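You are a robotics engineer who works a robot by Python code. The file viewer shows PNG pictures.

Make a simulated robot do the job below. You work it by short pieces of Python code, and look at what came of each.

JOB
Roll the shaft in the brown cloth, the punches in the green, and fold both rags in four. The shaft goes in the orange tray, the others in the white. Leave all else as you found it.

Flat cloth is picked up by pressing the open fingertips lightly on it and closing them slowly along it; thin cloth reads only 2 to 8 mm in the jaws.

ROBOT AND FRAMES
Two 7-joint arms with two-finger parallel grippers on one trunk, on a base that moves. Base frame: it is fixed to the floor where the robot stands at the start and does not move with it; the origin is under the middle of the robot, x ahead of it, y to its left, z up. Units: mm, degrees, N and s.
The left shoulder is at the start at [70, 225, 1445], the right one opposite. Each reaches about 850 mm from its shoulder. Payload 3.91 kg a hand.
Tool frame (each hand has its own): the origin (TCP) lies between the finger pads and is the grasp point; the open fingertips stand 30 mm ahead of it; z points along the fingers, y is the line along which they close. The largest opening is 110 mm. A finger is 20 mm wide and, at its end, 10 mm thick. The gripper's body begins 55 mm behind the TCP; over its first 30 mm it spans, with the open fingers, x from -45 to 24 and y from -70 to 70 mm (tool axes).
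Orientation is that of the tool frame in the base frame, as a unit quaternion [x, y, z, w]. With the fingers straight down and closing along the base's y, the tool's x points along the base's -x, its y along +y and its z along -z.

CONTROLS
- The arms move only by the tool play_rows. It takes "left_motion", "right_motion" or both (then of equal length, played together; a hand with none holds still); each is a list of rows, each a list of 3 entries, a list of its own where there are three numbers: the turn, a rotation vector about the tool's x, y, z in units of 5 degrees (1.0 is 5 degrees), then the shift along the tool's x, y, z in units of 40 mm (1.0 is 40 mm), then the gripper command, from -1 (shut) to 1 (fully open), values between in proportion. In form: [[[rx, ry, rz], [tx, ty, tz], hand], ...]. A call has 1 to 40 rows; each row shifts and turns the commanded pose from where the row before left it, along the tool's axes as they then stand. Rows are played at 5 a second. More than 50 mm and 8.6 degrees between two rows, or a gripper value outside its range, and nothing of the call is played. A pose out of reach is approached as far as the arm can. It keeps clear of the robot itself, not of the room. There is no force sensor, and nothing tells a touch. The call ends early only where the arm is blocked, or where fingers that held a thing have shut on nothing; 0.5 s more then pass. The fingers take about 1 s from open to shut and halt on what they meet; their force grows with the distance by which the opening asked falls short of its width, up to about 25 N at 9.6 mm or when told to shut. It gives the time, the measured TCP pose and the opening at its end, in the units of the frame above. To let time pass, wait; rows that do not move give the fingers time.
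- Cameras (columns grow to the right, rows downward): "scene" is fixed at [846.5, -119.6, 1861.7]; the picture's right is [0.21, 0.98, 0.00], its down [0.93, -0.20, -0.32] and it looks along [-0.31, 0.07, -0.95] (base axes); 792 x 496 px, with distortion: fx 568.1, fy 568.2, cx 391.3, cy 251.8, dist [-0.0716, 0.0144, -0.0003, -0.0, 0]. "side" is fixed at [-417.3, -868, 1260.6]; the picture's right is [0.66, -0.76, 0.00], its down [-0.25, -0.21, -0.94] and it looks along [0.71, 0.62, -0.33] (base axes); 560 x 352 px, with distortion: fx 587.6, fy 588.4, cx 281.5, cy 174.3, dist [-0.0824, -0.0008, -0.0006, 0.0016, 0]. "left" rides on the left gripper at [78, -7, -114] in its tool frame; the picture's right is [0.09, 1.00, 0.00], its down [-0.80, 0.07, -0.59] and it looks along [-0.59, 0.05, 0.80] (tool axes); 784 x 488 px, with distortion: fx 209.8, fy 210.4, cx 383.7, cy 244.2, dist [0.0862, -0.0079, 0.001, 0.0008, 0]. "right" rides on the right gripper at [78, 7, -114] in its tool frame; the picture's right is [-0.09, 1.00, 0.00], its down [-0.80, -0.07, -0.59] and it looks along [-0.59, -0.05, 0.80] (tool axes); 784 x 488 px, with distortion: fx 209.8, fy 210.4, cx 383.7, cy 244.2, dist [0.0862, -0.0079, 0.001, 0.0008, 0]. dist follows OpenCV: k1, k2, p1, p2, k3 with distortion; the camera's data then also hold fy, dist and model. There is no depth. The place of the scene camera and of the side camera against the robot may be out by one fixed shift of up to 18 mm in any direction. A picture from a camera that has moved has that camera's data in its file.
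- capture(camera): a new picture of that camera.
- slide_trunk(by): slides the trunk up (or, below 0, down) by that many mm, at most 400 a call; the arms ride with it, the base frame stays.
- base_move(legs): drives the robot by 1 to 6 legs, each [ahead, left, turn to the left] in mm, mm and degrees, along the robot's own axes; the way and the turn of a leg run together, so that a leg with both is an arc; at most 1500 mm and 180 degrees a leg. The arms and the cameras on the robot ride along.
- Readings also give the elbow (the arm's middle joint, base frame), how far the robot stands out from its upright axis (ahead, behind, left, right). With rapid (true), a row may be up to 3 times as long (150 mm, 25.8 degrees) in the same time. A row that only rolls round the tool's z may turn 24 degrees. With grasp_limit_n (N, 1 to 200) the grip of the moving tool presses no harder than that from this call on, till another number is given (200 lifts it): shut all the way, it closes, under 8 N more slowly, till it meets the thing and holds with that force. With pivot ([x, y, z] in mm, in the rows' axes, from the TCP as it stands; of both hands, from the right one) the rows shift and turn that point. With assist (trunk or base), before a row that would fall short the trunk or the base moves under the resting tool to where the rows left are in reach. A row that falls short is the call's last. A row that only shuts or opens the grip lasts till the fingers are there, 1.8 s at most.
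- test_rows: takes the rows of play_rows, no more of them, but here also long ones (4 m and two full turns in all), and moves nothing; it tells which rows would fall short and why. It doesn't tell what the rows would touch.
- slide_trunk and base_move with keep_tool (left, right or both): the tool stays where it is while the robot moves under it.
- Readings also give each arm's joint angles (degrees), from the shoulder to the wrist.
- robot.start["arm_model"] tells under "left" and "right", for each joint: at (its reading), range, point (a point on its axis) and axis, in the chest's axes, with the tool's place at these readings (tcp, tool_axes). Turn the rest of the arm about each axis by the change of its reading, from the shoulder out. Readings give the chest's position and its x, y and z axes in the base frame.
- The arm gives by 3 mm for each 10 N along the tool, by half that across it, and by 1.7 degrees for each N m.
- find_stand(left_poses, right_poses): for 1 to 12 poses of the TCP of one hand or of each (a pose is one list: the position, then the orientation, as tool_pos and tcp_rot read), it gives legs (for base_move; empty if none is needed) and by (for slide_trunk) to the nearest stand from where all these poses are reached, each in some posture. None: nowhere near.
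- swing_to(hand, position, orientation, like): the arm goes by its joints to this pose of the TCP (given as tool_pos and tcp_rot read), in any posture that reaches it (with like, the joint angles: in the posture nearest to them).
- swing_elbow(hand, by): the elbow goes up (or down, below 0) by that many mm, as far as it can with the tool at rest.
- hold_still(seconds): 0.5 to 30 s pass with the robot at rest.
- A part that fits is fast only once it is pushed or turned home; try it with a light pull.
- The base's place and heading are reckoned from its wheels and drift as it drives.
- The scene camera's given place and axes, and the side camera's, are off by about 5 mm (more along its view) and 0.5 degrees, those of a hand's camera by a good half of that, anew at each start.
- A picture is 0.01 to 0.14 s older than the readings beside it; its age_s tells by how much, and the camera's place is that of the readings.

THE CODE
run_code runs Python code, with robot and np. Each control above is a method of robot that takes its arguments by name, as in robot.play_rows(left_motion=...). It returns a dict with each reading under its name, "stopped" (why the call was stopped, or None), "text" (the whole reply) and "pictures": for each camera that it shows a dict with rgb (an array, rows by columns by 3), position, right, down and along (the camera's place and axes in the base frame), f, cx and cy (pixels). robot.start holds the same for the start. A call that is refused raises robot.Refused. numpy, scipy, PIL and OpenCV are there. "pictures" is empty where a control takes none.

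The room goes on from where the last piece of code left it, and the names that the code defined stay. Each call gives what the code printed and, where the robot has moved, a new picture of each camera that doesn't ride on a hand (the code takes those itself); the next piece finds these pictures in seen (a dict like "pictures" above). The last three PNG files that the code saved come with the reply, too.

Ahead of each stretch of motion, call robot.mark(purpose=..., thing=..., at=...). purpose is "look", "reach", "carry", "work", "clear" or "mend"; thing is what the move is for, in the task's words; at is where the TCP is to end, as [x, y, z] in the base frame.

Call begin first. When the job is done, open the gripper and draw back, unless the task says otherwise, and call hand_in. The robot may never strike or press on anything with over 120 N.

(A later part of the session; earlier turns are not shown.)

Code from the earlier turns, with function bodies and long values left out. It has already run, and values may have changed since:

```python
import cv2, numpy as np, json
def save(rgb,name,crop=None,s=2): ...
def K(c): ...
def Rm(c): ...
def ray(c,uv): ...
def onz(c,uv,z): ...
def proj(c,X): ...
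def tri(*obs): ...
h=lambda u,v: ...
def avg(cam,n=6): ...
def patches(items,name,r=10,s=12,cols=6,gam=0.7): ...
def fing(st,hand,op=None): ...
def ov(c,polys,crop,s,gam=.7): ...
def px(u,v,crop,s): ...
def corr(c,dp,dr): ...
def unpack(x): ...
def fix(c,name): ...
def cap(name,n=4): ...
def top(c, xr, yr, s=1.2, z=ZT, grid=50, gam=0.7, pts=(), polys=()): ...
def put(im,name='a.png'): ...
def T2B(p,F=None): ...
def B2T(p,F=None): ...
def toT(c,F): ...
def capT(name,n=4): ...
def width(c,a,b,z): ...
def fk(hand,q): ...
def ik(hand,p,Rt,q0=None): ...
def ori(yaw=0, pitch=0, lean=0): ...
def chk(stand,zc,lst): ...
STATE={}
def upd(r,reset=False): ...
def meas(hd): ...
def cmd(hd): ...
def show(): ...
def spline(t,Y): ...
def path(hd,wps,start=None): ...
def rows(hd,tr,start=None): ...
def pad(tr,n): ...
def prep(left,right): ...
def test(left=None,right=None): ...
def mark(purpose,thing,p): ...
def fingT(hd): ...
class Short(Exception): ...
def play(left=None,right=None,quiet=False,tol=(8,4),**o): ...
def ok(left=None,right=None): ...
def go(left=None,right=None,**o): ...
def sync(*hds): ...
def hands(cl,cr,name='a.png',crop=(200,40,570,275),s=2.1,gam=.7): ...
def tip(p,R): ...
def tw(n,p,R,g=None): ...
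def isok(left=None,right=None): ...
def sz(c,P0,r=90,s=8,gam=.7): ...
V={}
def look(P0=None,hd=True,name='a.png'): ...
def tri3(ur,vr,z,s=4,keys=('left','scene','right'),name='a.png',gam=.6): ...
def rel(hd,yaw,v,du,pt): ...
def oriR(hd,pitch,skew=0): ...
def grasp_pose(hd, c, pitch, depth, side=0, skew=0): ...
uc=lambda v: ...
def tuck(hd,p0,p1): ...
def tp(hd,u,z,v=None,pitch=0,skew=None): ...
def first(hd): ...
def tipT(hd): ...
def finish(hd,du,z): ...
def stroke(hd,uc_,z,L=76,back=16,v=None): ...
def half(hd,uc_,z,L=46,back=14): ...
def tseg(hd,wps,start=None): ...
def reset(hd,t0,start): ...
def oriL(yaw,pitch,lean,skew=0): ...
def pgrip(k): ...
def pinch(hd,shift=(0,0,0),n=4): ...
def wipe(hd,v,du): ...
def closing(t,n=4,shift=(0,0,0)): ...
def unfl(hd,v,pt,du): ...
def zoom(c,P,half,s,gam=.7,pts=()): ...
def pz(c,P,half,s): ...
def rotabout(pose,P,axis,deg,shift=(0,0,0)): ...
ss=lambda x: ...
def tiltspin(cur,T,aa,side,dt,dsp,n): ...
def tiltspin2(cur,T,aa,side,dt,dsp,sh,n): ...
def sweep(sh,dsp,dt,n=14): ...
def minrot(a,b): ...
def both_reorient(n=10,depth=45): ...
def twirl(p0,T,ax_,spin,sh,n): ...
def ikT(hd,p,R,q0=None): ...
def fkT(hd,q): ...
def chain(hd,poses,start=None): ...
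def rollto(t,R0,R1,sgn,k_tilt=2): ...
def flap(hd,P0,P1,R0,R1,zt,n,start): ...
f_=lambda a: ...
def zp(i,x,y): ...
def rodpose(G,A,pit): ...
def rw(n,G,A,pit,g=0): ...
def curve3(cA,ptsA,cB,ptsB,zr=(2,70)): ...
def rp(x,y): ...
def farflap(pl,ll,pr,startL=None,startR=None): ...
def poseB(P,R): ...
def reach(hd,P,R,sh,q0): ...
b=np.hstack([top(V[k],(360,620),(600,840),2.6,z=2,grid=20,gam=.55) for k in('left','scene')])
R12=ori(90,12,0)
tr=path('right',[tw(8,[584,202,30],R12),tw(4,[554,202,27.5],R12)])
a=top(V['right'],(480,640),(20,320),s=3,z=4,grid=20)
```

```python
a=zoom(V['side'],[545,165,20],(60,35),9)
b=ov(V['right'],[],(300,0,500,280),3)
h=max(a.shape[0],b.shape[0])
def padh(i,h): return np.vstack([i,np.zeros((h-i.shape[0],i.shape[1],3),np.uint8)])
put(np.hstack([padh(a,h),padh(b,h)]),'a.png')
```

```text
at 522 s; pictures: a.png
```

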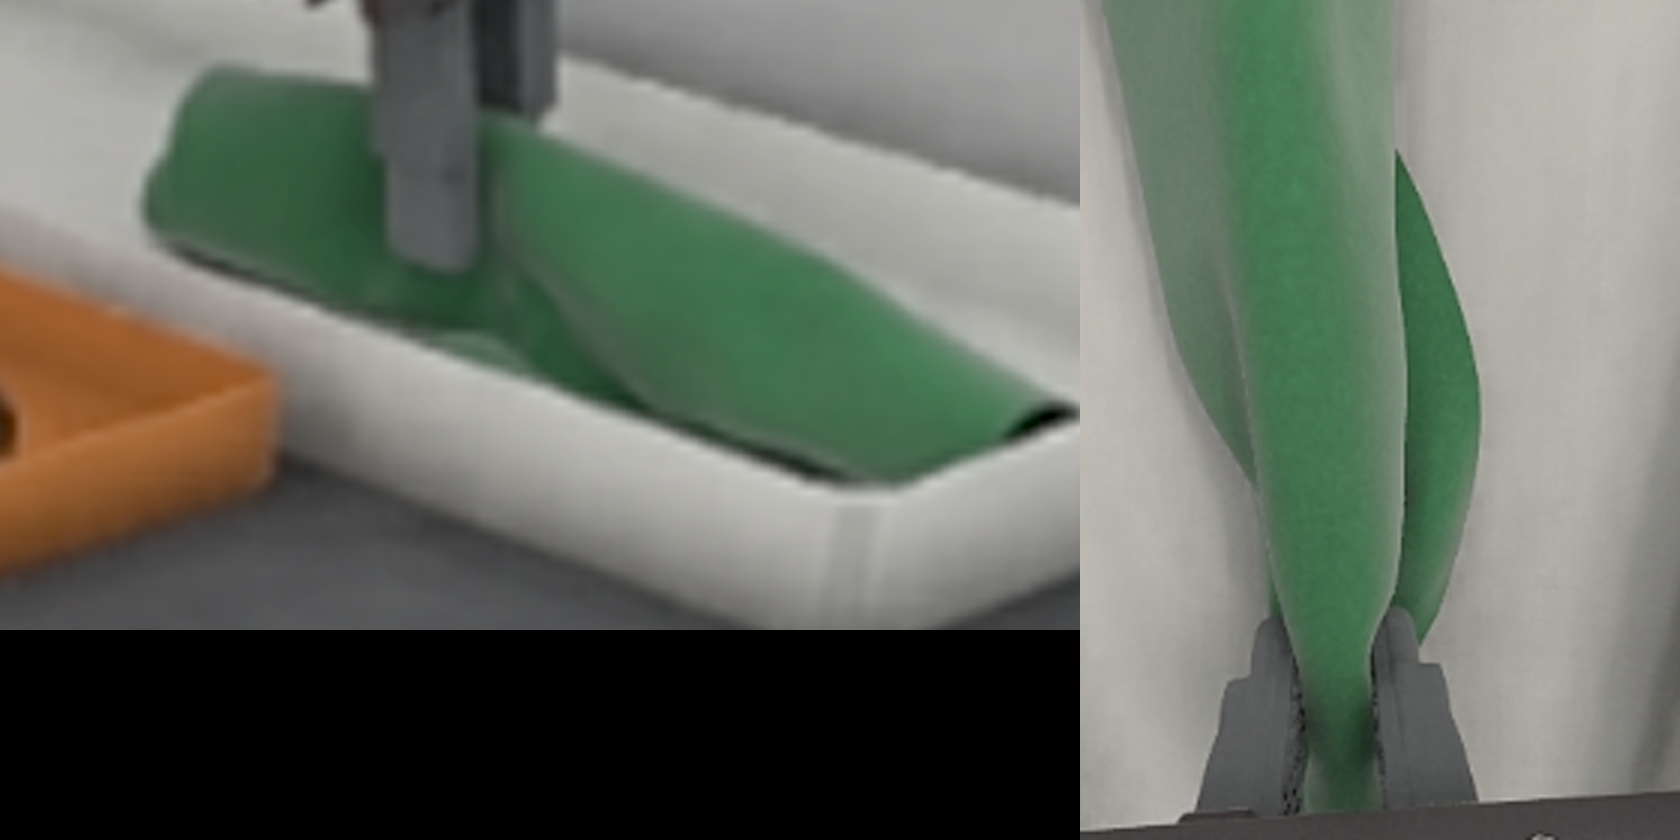

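```python
R45=ori(90,45,0)
tr=path('right',[tw(3,[545,202,52],ori(90,26,0)),tw(4,[520,202,72],R45)])
print(isok(None,tr))
mark('mend','tail of the green cloth',[500,202,93])
go(None,tr)
look([520,170,45])
a=zoom(V['side'],[520,165,45],(60,35),9)
b=ov(V['right'],[],(300,0,560,280),2.25)
h=max(a.shape[0],b.shape[0])
put(np.hstack([padh(a,h),padh(b,h)]),'b.png')
```

```text
True
rows 7 took 2.0
t 523.4 stopped None chest z 1337.0
left [243.8 660.3 124.3] -cmd [ 0.5 -0.4 -0.1] [ 0.1 -0.1  0. ] open 29.9 q [62, 37, -99, 125, -67, -32, 80] elb [ 272. 1003.  418.]
right [498.1 202.5  95.1] -cmd [-0.7  0.5  1.9] [-0.1 -0.1 -0. ] open 16.1 q [57, 76, -104, 96, 2, -20, 3] elb [123. 103. 484.]
at 524 s; pictures: scene, side, a.png, b.png
```

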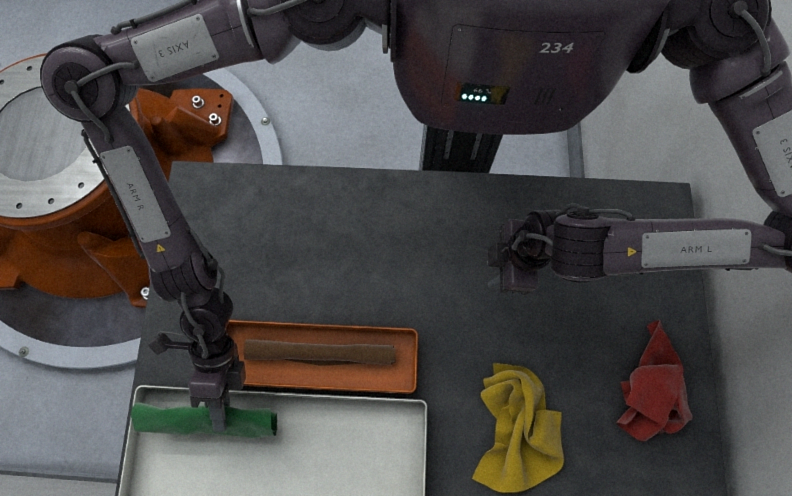

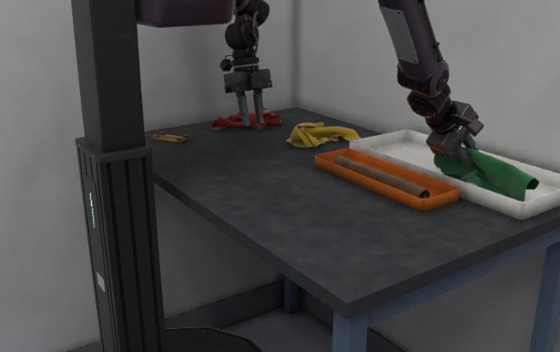

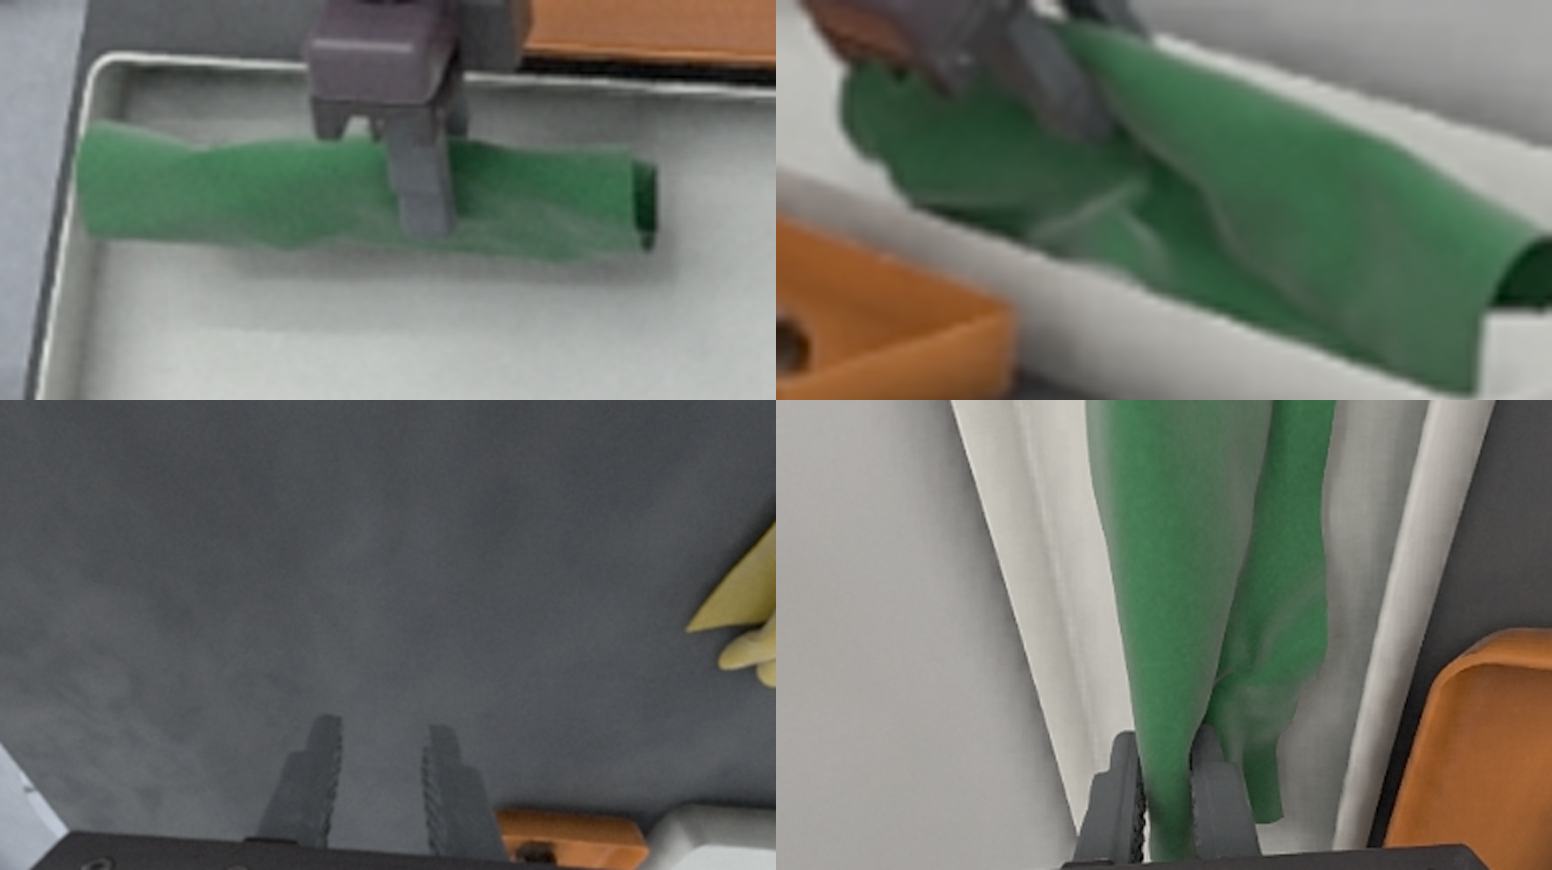

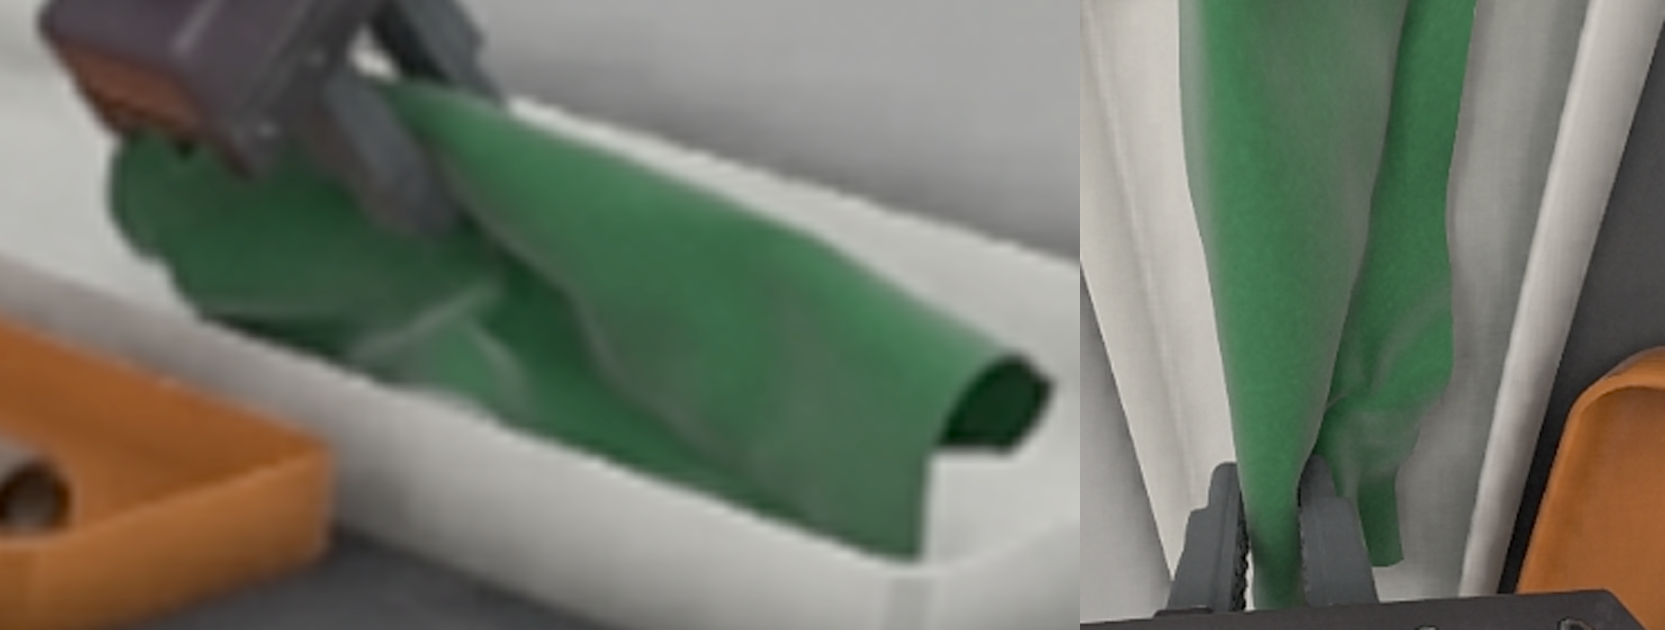

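```python
q0=np.array(STATE['right joints'] if 'right joints' in STATE else [57,76,-104,96,2,-20,3],float)
print([k for k in STATE])
for yaw in (90,45,0,-45,-80,-90):
    R=ori(yaw,0,0)
    q,e,pts=ikT('right',tip([440,150,110],R),R,q0); q0=q
    print(yaw,np.round(q),np.round(e,1))
```

```text
['stopped', 't', 'left_tool_pos', 'left_tcp_rot', 'left_opening', 'left_joint angles', 'left_elbow', 'right_tool_pos', 'right_tcp_rot', 'right_opening', 'right_joint angles', 'right_elbow', 'trunk travel left (down, up)', 'robot x, y, heading', 'stands out', 'chest position', 'chest axes', 'arm_model', 'left hand out of reach, approached as far as the arm can', "left joints allow a turn about the tool's z of", "right joints allow a turn about the tool's z of"]
90 [  83.   68. -107.   80.  -67.    1.   13.] 0.0
45 [  83.   68. -106.   80.  -67.    1.   57.] 0.0
0 [  83.   68. -106.   80.  -67.    1.  102.] 0.0
-45 [  83.   68. -106.   80.  -67.    1.  147.] 0.0
-80 [ 42.  65. -47.  74. -82. -17. 170.] 6.3
-90 [ 30.  61. -30.  72. -82. -22. 170.] 27.3
at 524 s; pictures: none, as the robot has not moved
```

```python
R0=ori(90,0,0);R1=ori(268,0,0)
t1=path('right',[tw(7,[470,190,125],R0)])
# flowing: continue with the roll while shifting
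n=14
p0=t1[-1][0];p1=tip([420,137,100],R1)
t2=[]
for i in range(1,n+1):
    f=i/n;s=f*f*(3-2*f)
    fz=max(0,(f-.5)/.5);sz_=fz*fz*(3-2*fz)
    p=p0+(p1-p0)*np.array([s,s,sz_])
    t2.append((p,ori(90+178*s,0,0),t1[-1][2]))
tr=t1+t2
test(None,tr)
```

```text
right_motion 21 max step 14.0 mm 18.9 deg
every row is in reach
at 524 s; pictures: scene, side
```

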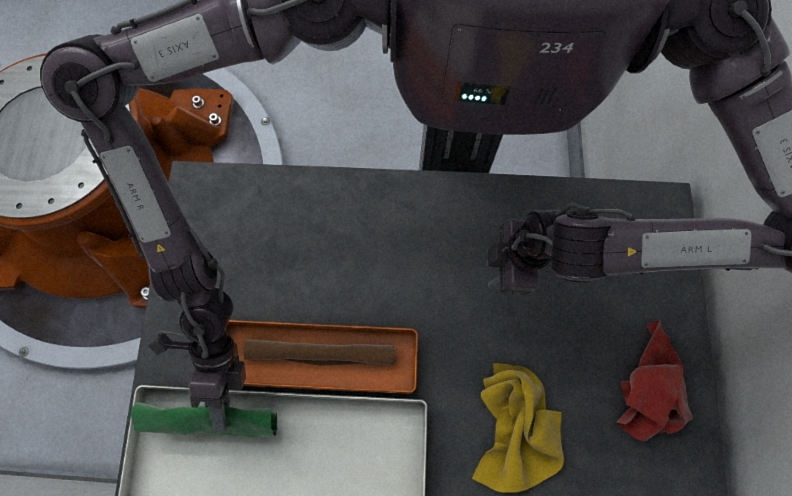

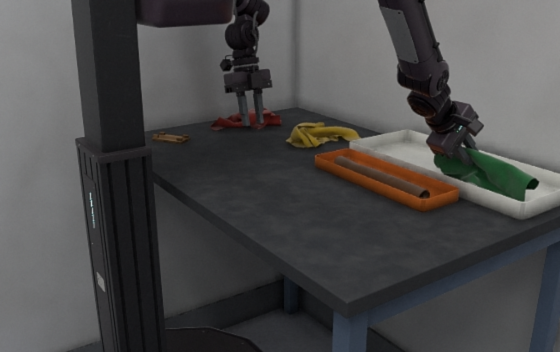

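```python
t3=path('right',[tw(3,[445,137,68],R1),tw(3,[492,137,64],R1),tw(3,[505,137,31],R1),tw(3,[530,137,29],R1)],start=tr[-1])
print(isok(None,tr+t3))
mark('carry','punches rolled in the green cloth',[420,137,130])
go(None,tr,rapid=True)
look([430,160,70])
a=zoom(V['side'],[430,165,70],(60,35),9)
b=ov(V['right'],[],(230,0,490,280),2.25)
h=max(a.shape[0],b.shape[0])
put(np.hstack([padh(a,h),padh(b,h)]),'b.png')
```

```text
True
rows 21 took 5.6
t 529.0 stopped None chest z 1336.5
left [243.2 660.  124.5] -cmd [-0.  -0.6  0.1] [ 0.1 -0.1  0. ] open 29.9 q [62, 37, -99, 125, -68, -32, 80] elb [ 272. 1003.  418.]
right [419.2 136.7 131.9] -cmd [-0.8 -0.3  1.9] [ 0.1 -0.1 -0.1] open 16.1 q [91, 72, -119, 84, -62, 3, -165] elb [162. 111. 529.]
at 530 s; pictures: scene, side, a.png, b.png
```

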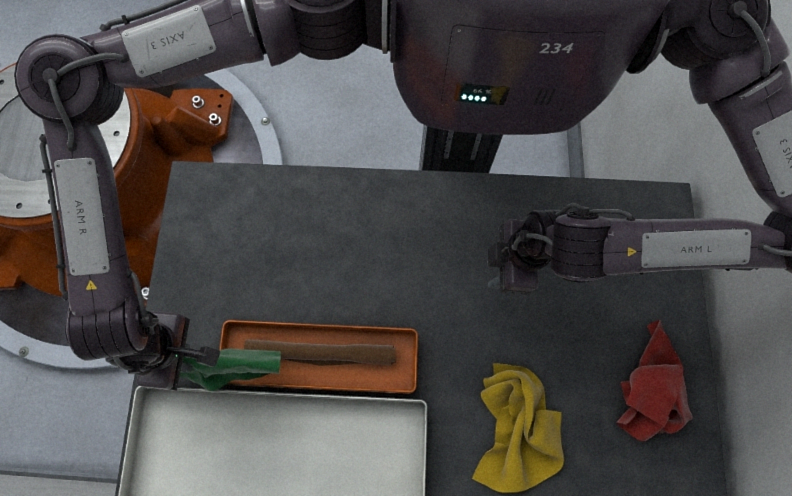

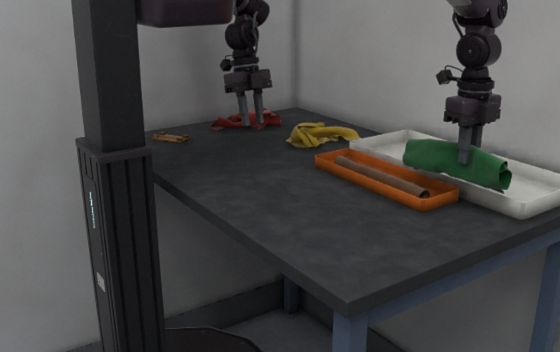

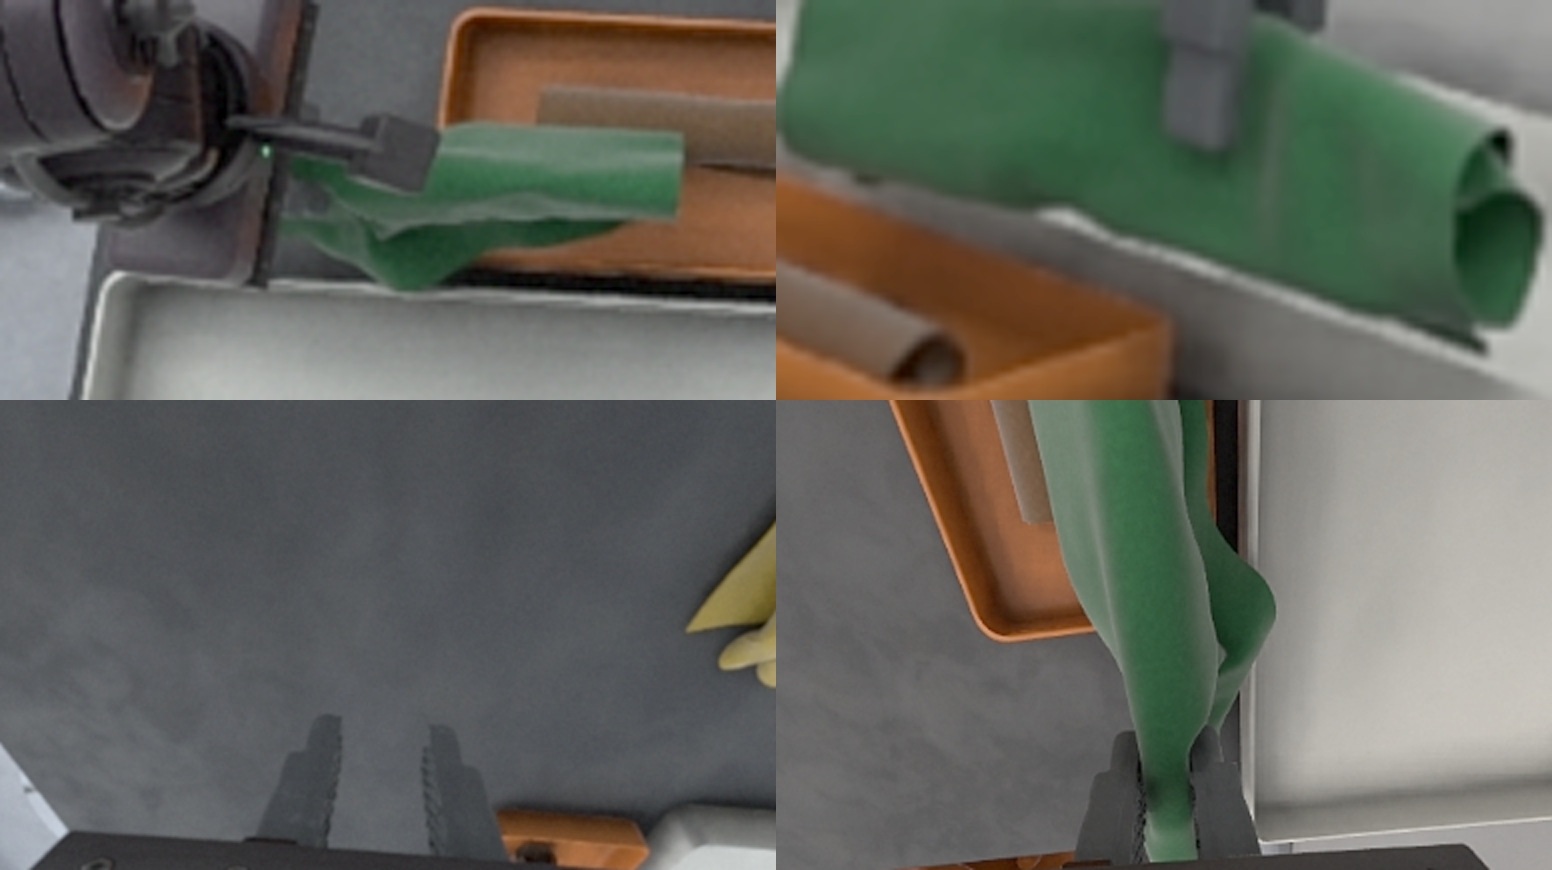

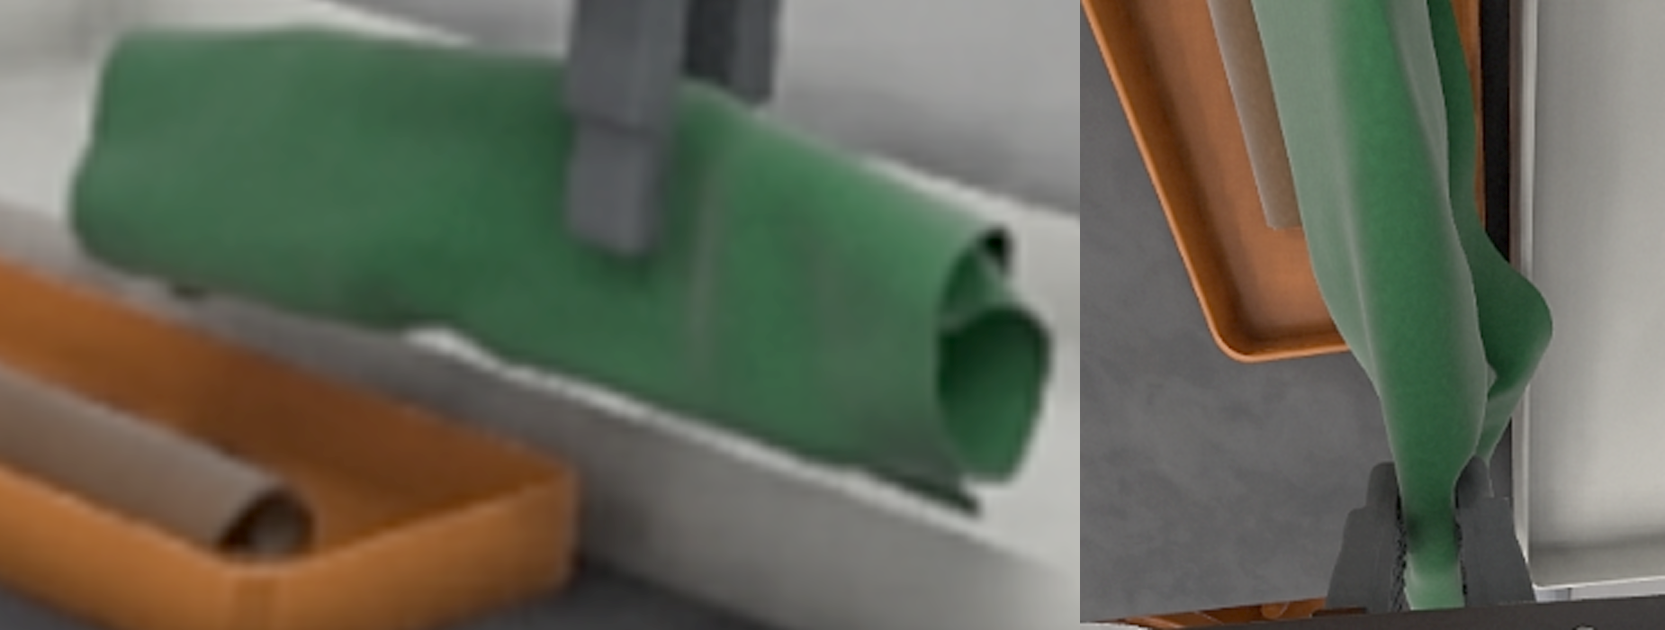

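```python
c=V['scene'];q=proj(c,np.array([[430,160,70.]]))[0];print(q)
x0,y0=int(q[0]-45),int(q[1]-25)
a=ov(c,[],(x0,y0,x0+110,y0+55),8)
b=ov(V['right'],[],(370,20,480,240),4)
print(x0,y0)
h=max(a.shape[0],b.shape[0])
put(np.hstack([padh(a,h),padh(b,h)]),'b.png')
```

```text
[206.76717536 367.59645582]
161 342
at 530 s; pictures: b.png
```

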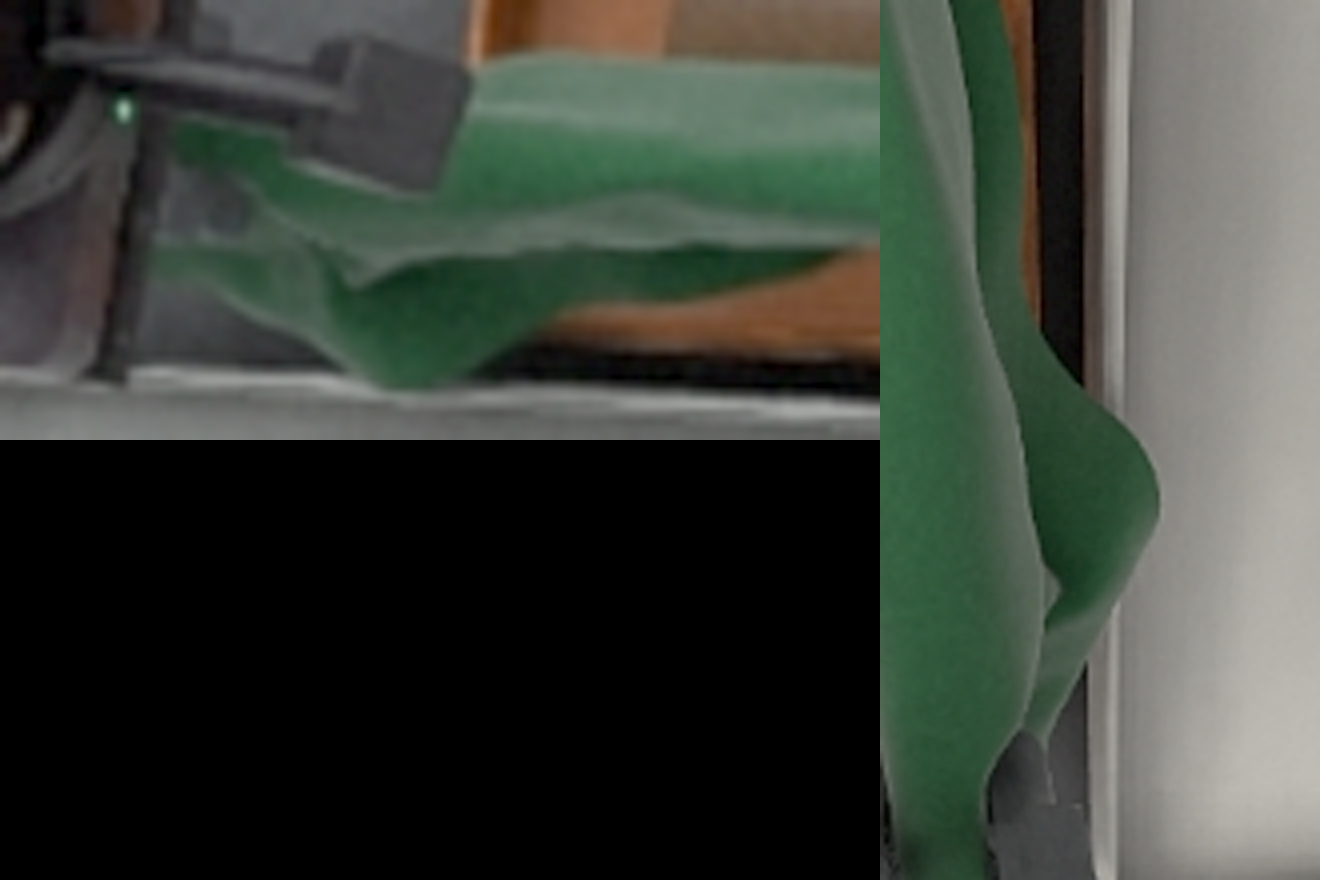

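```python
A=[(210,288),(310,340),(385,385),(415,390),(450,378),(530,325),(600,303),(700,295),(800,265)]
A=[(161+(x+.5)/8-.5,342+(y+.5)/8-.5) for x,y in A]
B=[(1045,745),(1085,670),(1120,600),(1155,530),(1160,490),(1140,440),(1085,390),(1040,330),(1022,280),(1020,150),(1000,10)]
B=[(370+(x-880+.5)/4-.5,20+(y+.5)/4-.5) for x,y in B]
print(curve3(V['scene'],A,V['right'],B,zr=(20,110)))
# pouch bottom line from the side camera, assuming u=415
c=V['side'];q=proj(c,np.array([[430,165,70.]]))[0];x0,y0=int(q[0]-60),int(q[1]-35)
for x,y in [(90,250),(200,290),(330,325),(420,328),(500,360),(600,385),(700,420),(850,465),(975,510),(990,480)]:
    uv=(x0+(x-4)/9,y0+(y-4)/9);d=ray(c,uv)[0];o=np.array(c['position'])
    print([np.round(o+d*(u-o[0])/d[0]) for u in (412,430)])
```

```text
[[4.478e+02 1.223e+02 5.550e+01 1.000e-01]
 [4.586e+02 1.502e+02 6.800e+01 1.000e-01]
 [4.673e+02 1.684e+02 6.980e+01 0.000e+00]
 [4.679e+02 1.747e+02 6.880e+01 2.000e-01]
 [4.649e+02 1.816e+02 6.750e+01 1.000e-01]
 [4.521e+02 1.953e+02 5.950e+01 1.000e-01]
 [4.457e+02 2.074e+02 4.950e+01 1.000e-01]
 [4.438e+02 2.322e+02 6.120e+01 1.000e-01]
 [4.332e+02 2.458e+02 2.820e+01 1.790e+01]]
[array([412., 291.,  56.]), array([430., 308.,  48.])]
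[array([412., 255.,  56.]), array([430., 271.,  48.])]
[array([412., 214.,  59.]), array([430., 229.,  51.])]
[array([412., 188.,  65.]), array([430., 202.,  58.])]
[array([412., 164.,  64.]), array([430., 178.,  57.])]
[array([412., 136.,  67.]), array([430., 150.,  59.])]
[array([412., 108.,  67.]), array([430., 122.,  59.])]
[array([412.,  69.,  68.]), array([430.,  82.,  60.])]
[array([412.,  38.,  68.]), array([430.,  50.,  60.])]
[array([412.,  35.,  75.]), array([430.,  47.,  68.])]
at 530 s; pictures: none, as the robot has not moved
```

```python
for pit in (-35,-30,-25,-20):
    Rp=ori(268,pit,0)
    ta=path('right',[tw(5,[428,137,90],Rp),tw(2,[434,137,72],Rp)])
    tb=path('right',[tw(3,[475,137,70],Rp)],start=ta[-1])
    print(pit,isok(None,ta),isok(None,ta+tb))
    q,e,pts=ikT('right',tb[-1][0],Rp,np.array(STATE['right_joint angles']));print(np.round(q),round(e,1),np.round(pts[-3:]))
```

```text
-35 False False
[  79.   26. -145.   30.  -72.   45. -170.] 52.8 [[556. 215. 322.]
 [542. 160. 274.]
 [520. 157. 223.]]
-30 False False
[  80.   27. -145.   30.  -71.   46. -170.] 37.5 [[555. 209. 325.]
 [542. 154. 276.]
 [522. 152. 224.]]
-25 True False
[  80.   28. -145.   30.  -69.   46. -170.] 22.1 [[554. 202. 327.]
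 [543. 147. 277.]
 [524. 146. 226.]]
-20 True False
[  80.   29. -145.   30.  -67.   47. -170.] 6.8 [[552. 195. 330.]
 [542. 140. 279.]
 [525. 140. 227.]]
at 530 s; pictures: scene, side
```

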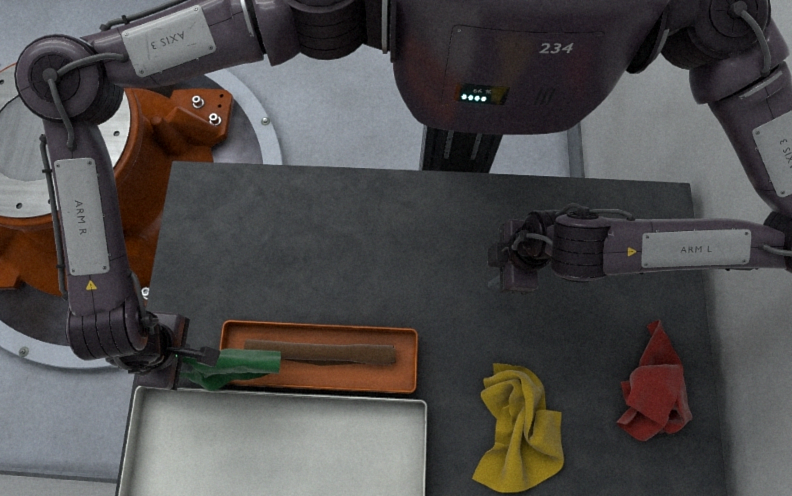

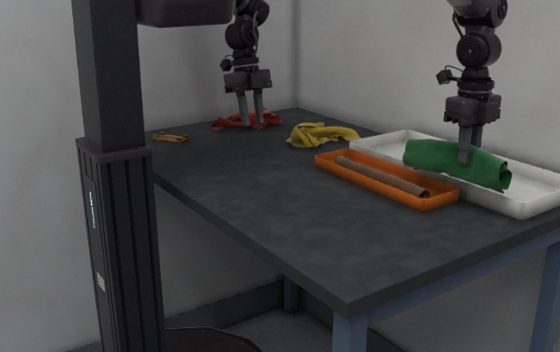

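```python
Rp=ori(268,-25,0)
ta=path('right',[tw(5,[428,137,88],Rp),tw(2,[435,137,66],Rp)])
tb=path('right',[tw(3,[462,137,68],ori(268,-18,0)),tw(3,[492,137,70],ori(268,-8,0))],start=ta[-1])
print(isok(None,ta+tb))
mark('carry','punches rolled in the green cloth',[448,137,93])
go(None,ta)
look([440,160,50])
```

```text
True
rows 7 took 2.6
t 531.6 stopped None chest z 1336.0
left [243.6 660.2 124.4] -cmd [ 0.3 -0.4  0. ] [0. 0. 0.] open 29.9 q [63, 37, -99, 125, -68, -32, 80] elb [ 272. 1003.  417.]
right [448.6 137.5  95.6] -cmd [0.9 0.5 2.4] [-0.4 -0.2  0.1] open 16.1 q [81, 31, -145, 34, -72, 45, -173] elb [308. 248. 478.]
at 532 s; pictures: scene, side, a.png
```

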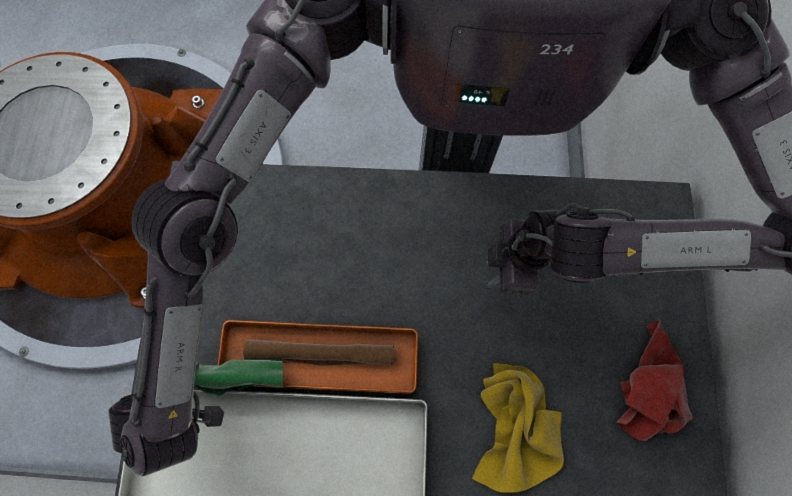

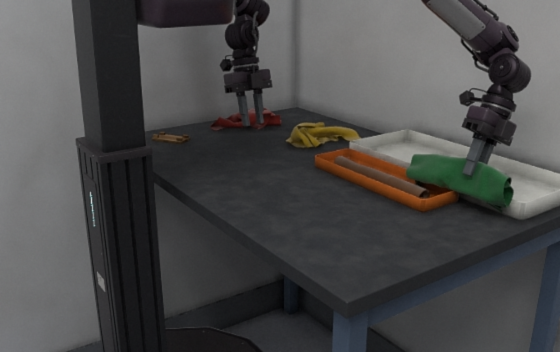

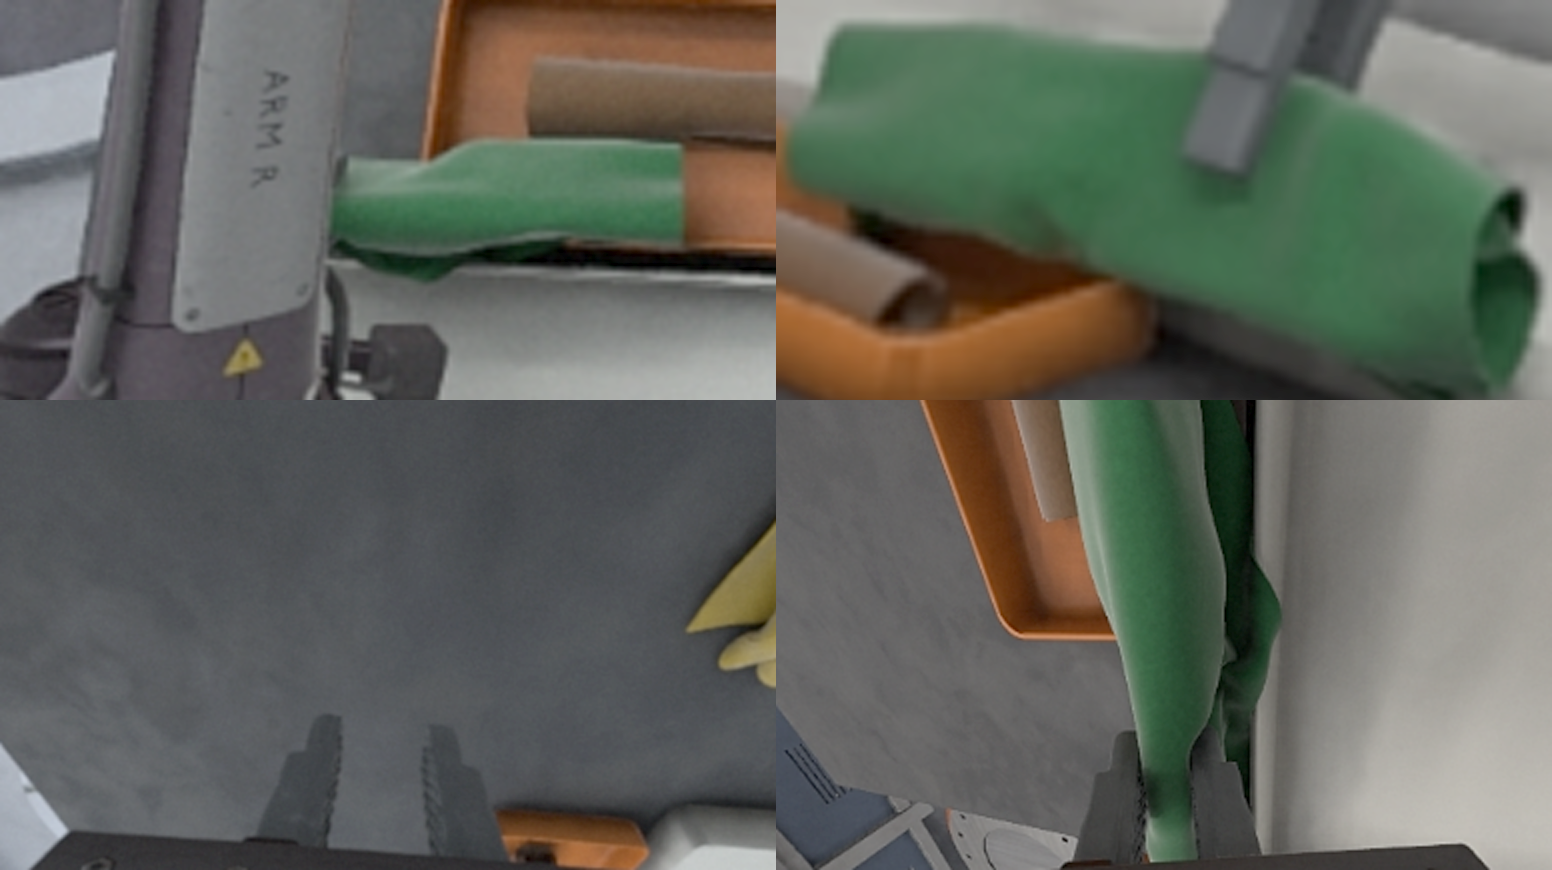

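```python
c=V['scene'];q=proj(c,np.array([[460,175,40.]]))[0];print(q)
x0,y0=int(q[0]-35),int(q[1]-35)
a=ov(c,[],(x0,y0,x0+110,y0+55),8,gam=.55)
b=ov(V['right'],[],(380,20,480,260),4,gam=.5)
print(x0,y0)
h=max(a.shape[0],b.shape[0])
put(np.hstack([padh(a,h),padh(b,h)]),'b.png')
```

```text
[217.94820678 387.11452632]
182 352
at 532 s; pictures: b.png
```

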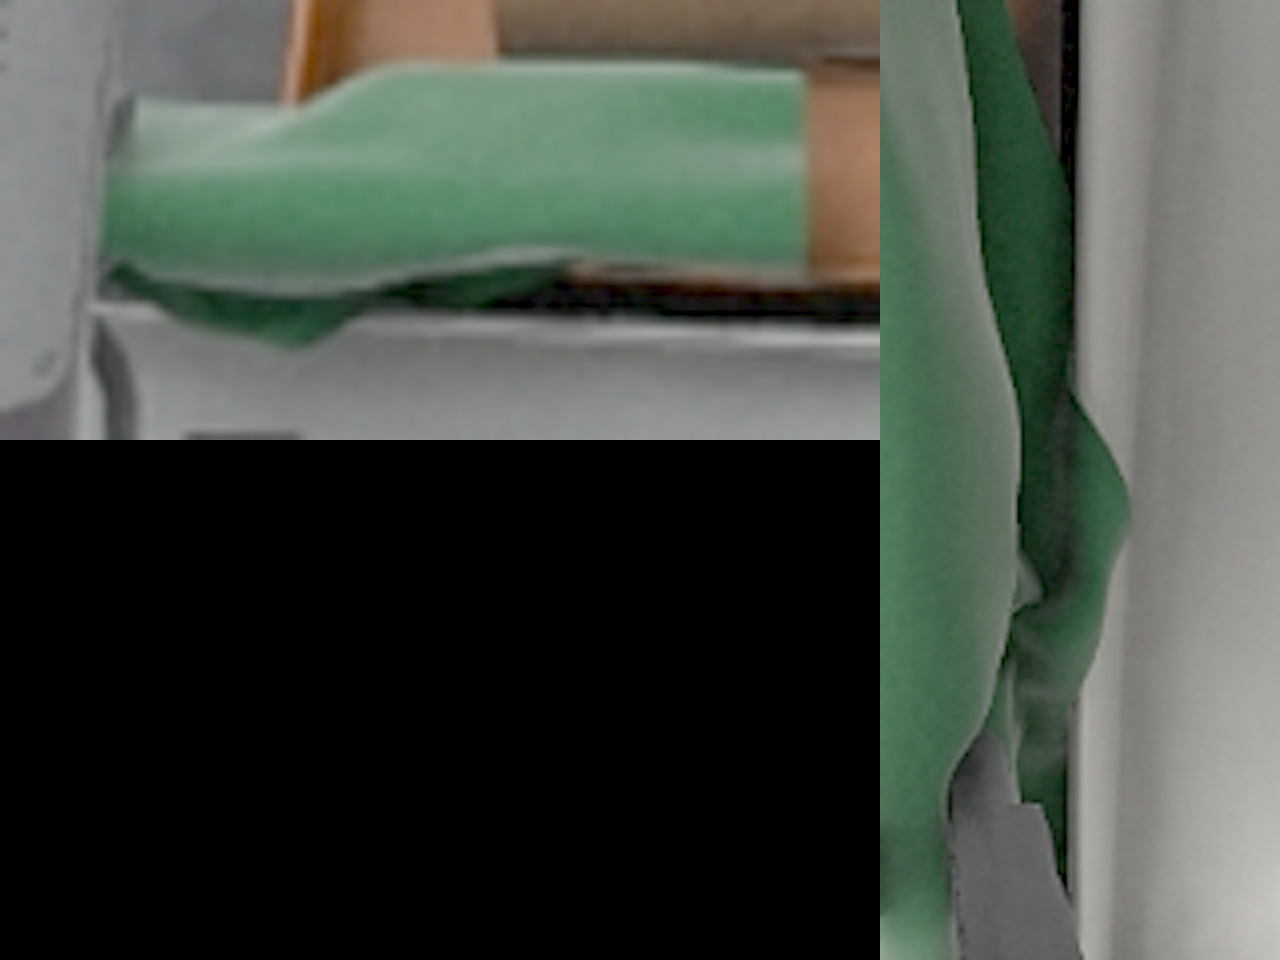

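```python
Rq=ori(266,-29,0)
ta=path('right',[tw(3,[417,137,64],Rq)])
print(isok(None,ta))
mark('mend','tail of the green cloth',[431,137,90])
go(None,ta)
look([440,160,50])
c=V['scene'];x0,y0=182,352
a=ov(c,[],(x0,y0,x0+110,y0+55),8,gam=.55)
b=ov(V['right'],[],(380,20,480,260),4,gam=.5)
h=max(a.shape[0],b.shape[0])
put(np.hstack([padh(a,h),padh(b,h)]),'b.png')
```

```text
False
right hand would fall short: row 2 (row 2: joint 3, 7 at its end (1 is at the shoulder); short by 6.0 mm and 2.0 degrees; another posture of the arm reaches the last pose; with assist the robot looks for a place from which the rows are in reach)
Traceback (most recent call last):
  File "code209", line 5, in <module>
    go(None,ta)
    ~~^^^^^^^^^
  File "code16", line 7, in go
    ok(left,right);return play(left,right,**o)
    ~~^^^^^^^^^^^^
  File "code16", line 5, in ok
    if 'every row is in reach' not in t: print(t);raise Short()
                                                  ^^^^^^^^^^^^^
Short
at 532 s; pictures: scene, side
```

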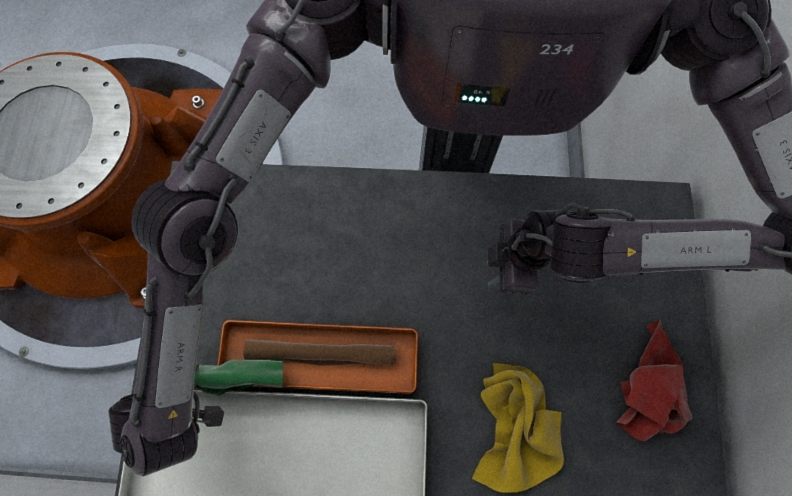

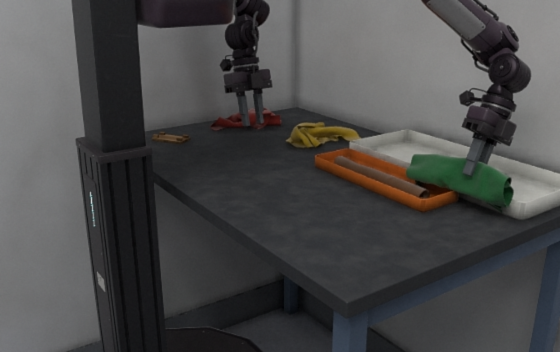

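```python
for yw,pit in ((262,-27),(262,-25),(260,-25)):
    Rq=ori(yw,pit,0)
    ta=path('right',[tw(3,[414,137,64],Rq)])
    o=isok(None,ta);print(yw,pit,o)
    if o: break
mark('mend','tail of the green cloth',[427,137,90])
go(None,ta)
look([440,160,50])
c=V['scene'];x0,y0=182,352
a=ov(c,[],(x0,y0,x0+110,y0+55),8,gam=.55)
b=ov(V['right'],[],(380,20,480,260),4,gam=.5)
h=max(a.shape[0],b.shape[0])
put(np.hstack([padh(a,h),padh(b,h)]),'b.png')
```

```text
262 -27 True
rows 3 took 2.2
t 533.8 stopped None chest z 1336.0
left [243.3 660.2 124.4] -cmd [ 0.  -0.5  0. ] [ 0.1 -0.1  0. ] open 29.9 q [63, 37, -99, 125, -68, -32, 80] elb [ 272. 1003.  417.]
right [427.3 137.2  92.6] -cmd [-0.4  0.2  1.9] [ 0.3 -0.2  0.2] open 16.1 q [81, 34, -142, 39, -74, 41, -168] elb [301. 233. 482.]
at 534 s; pictures: scene, side, a.png, b.png
```

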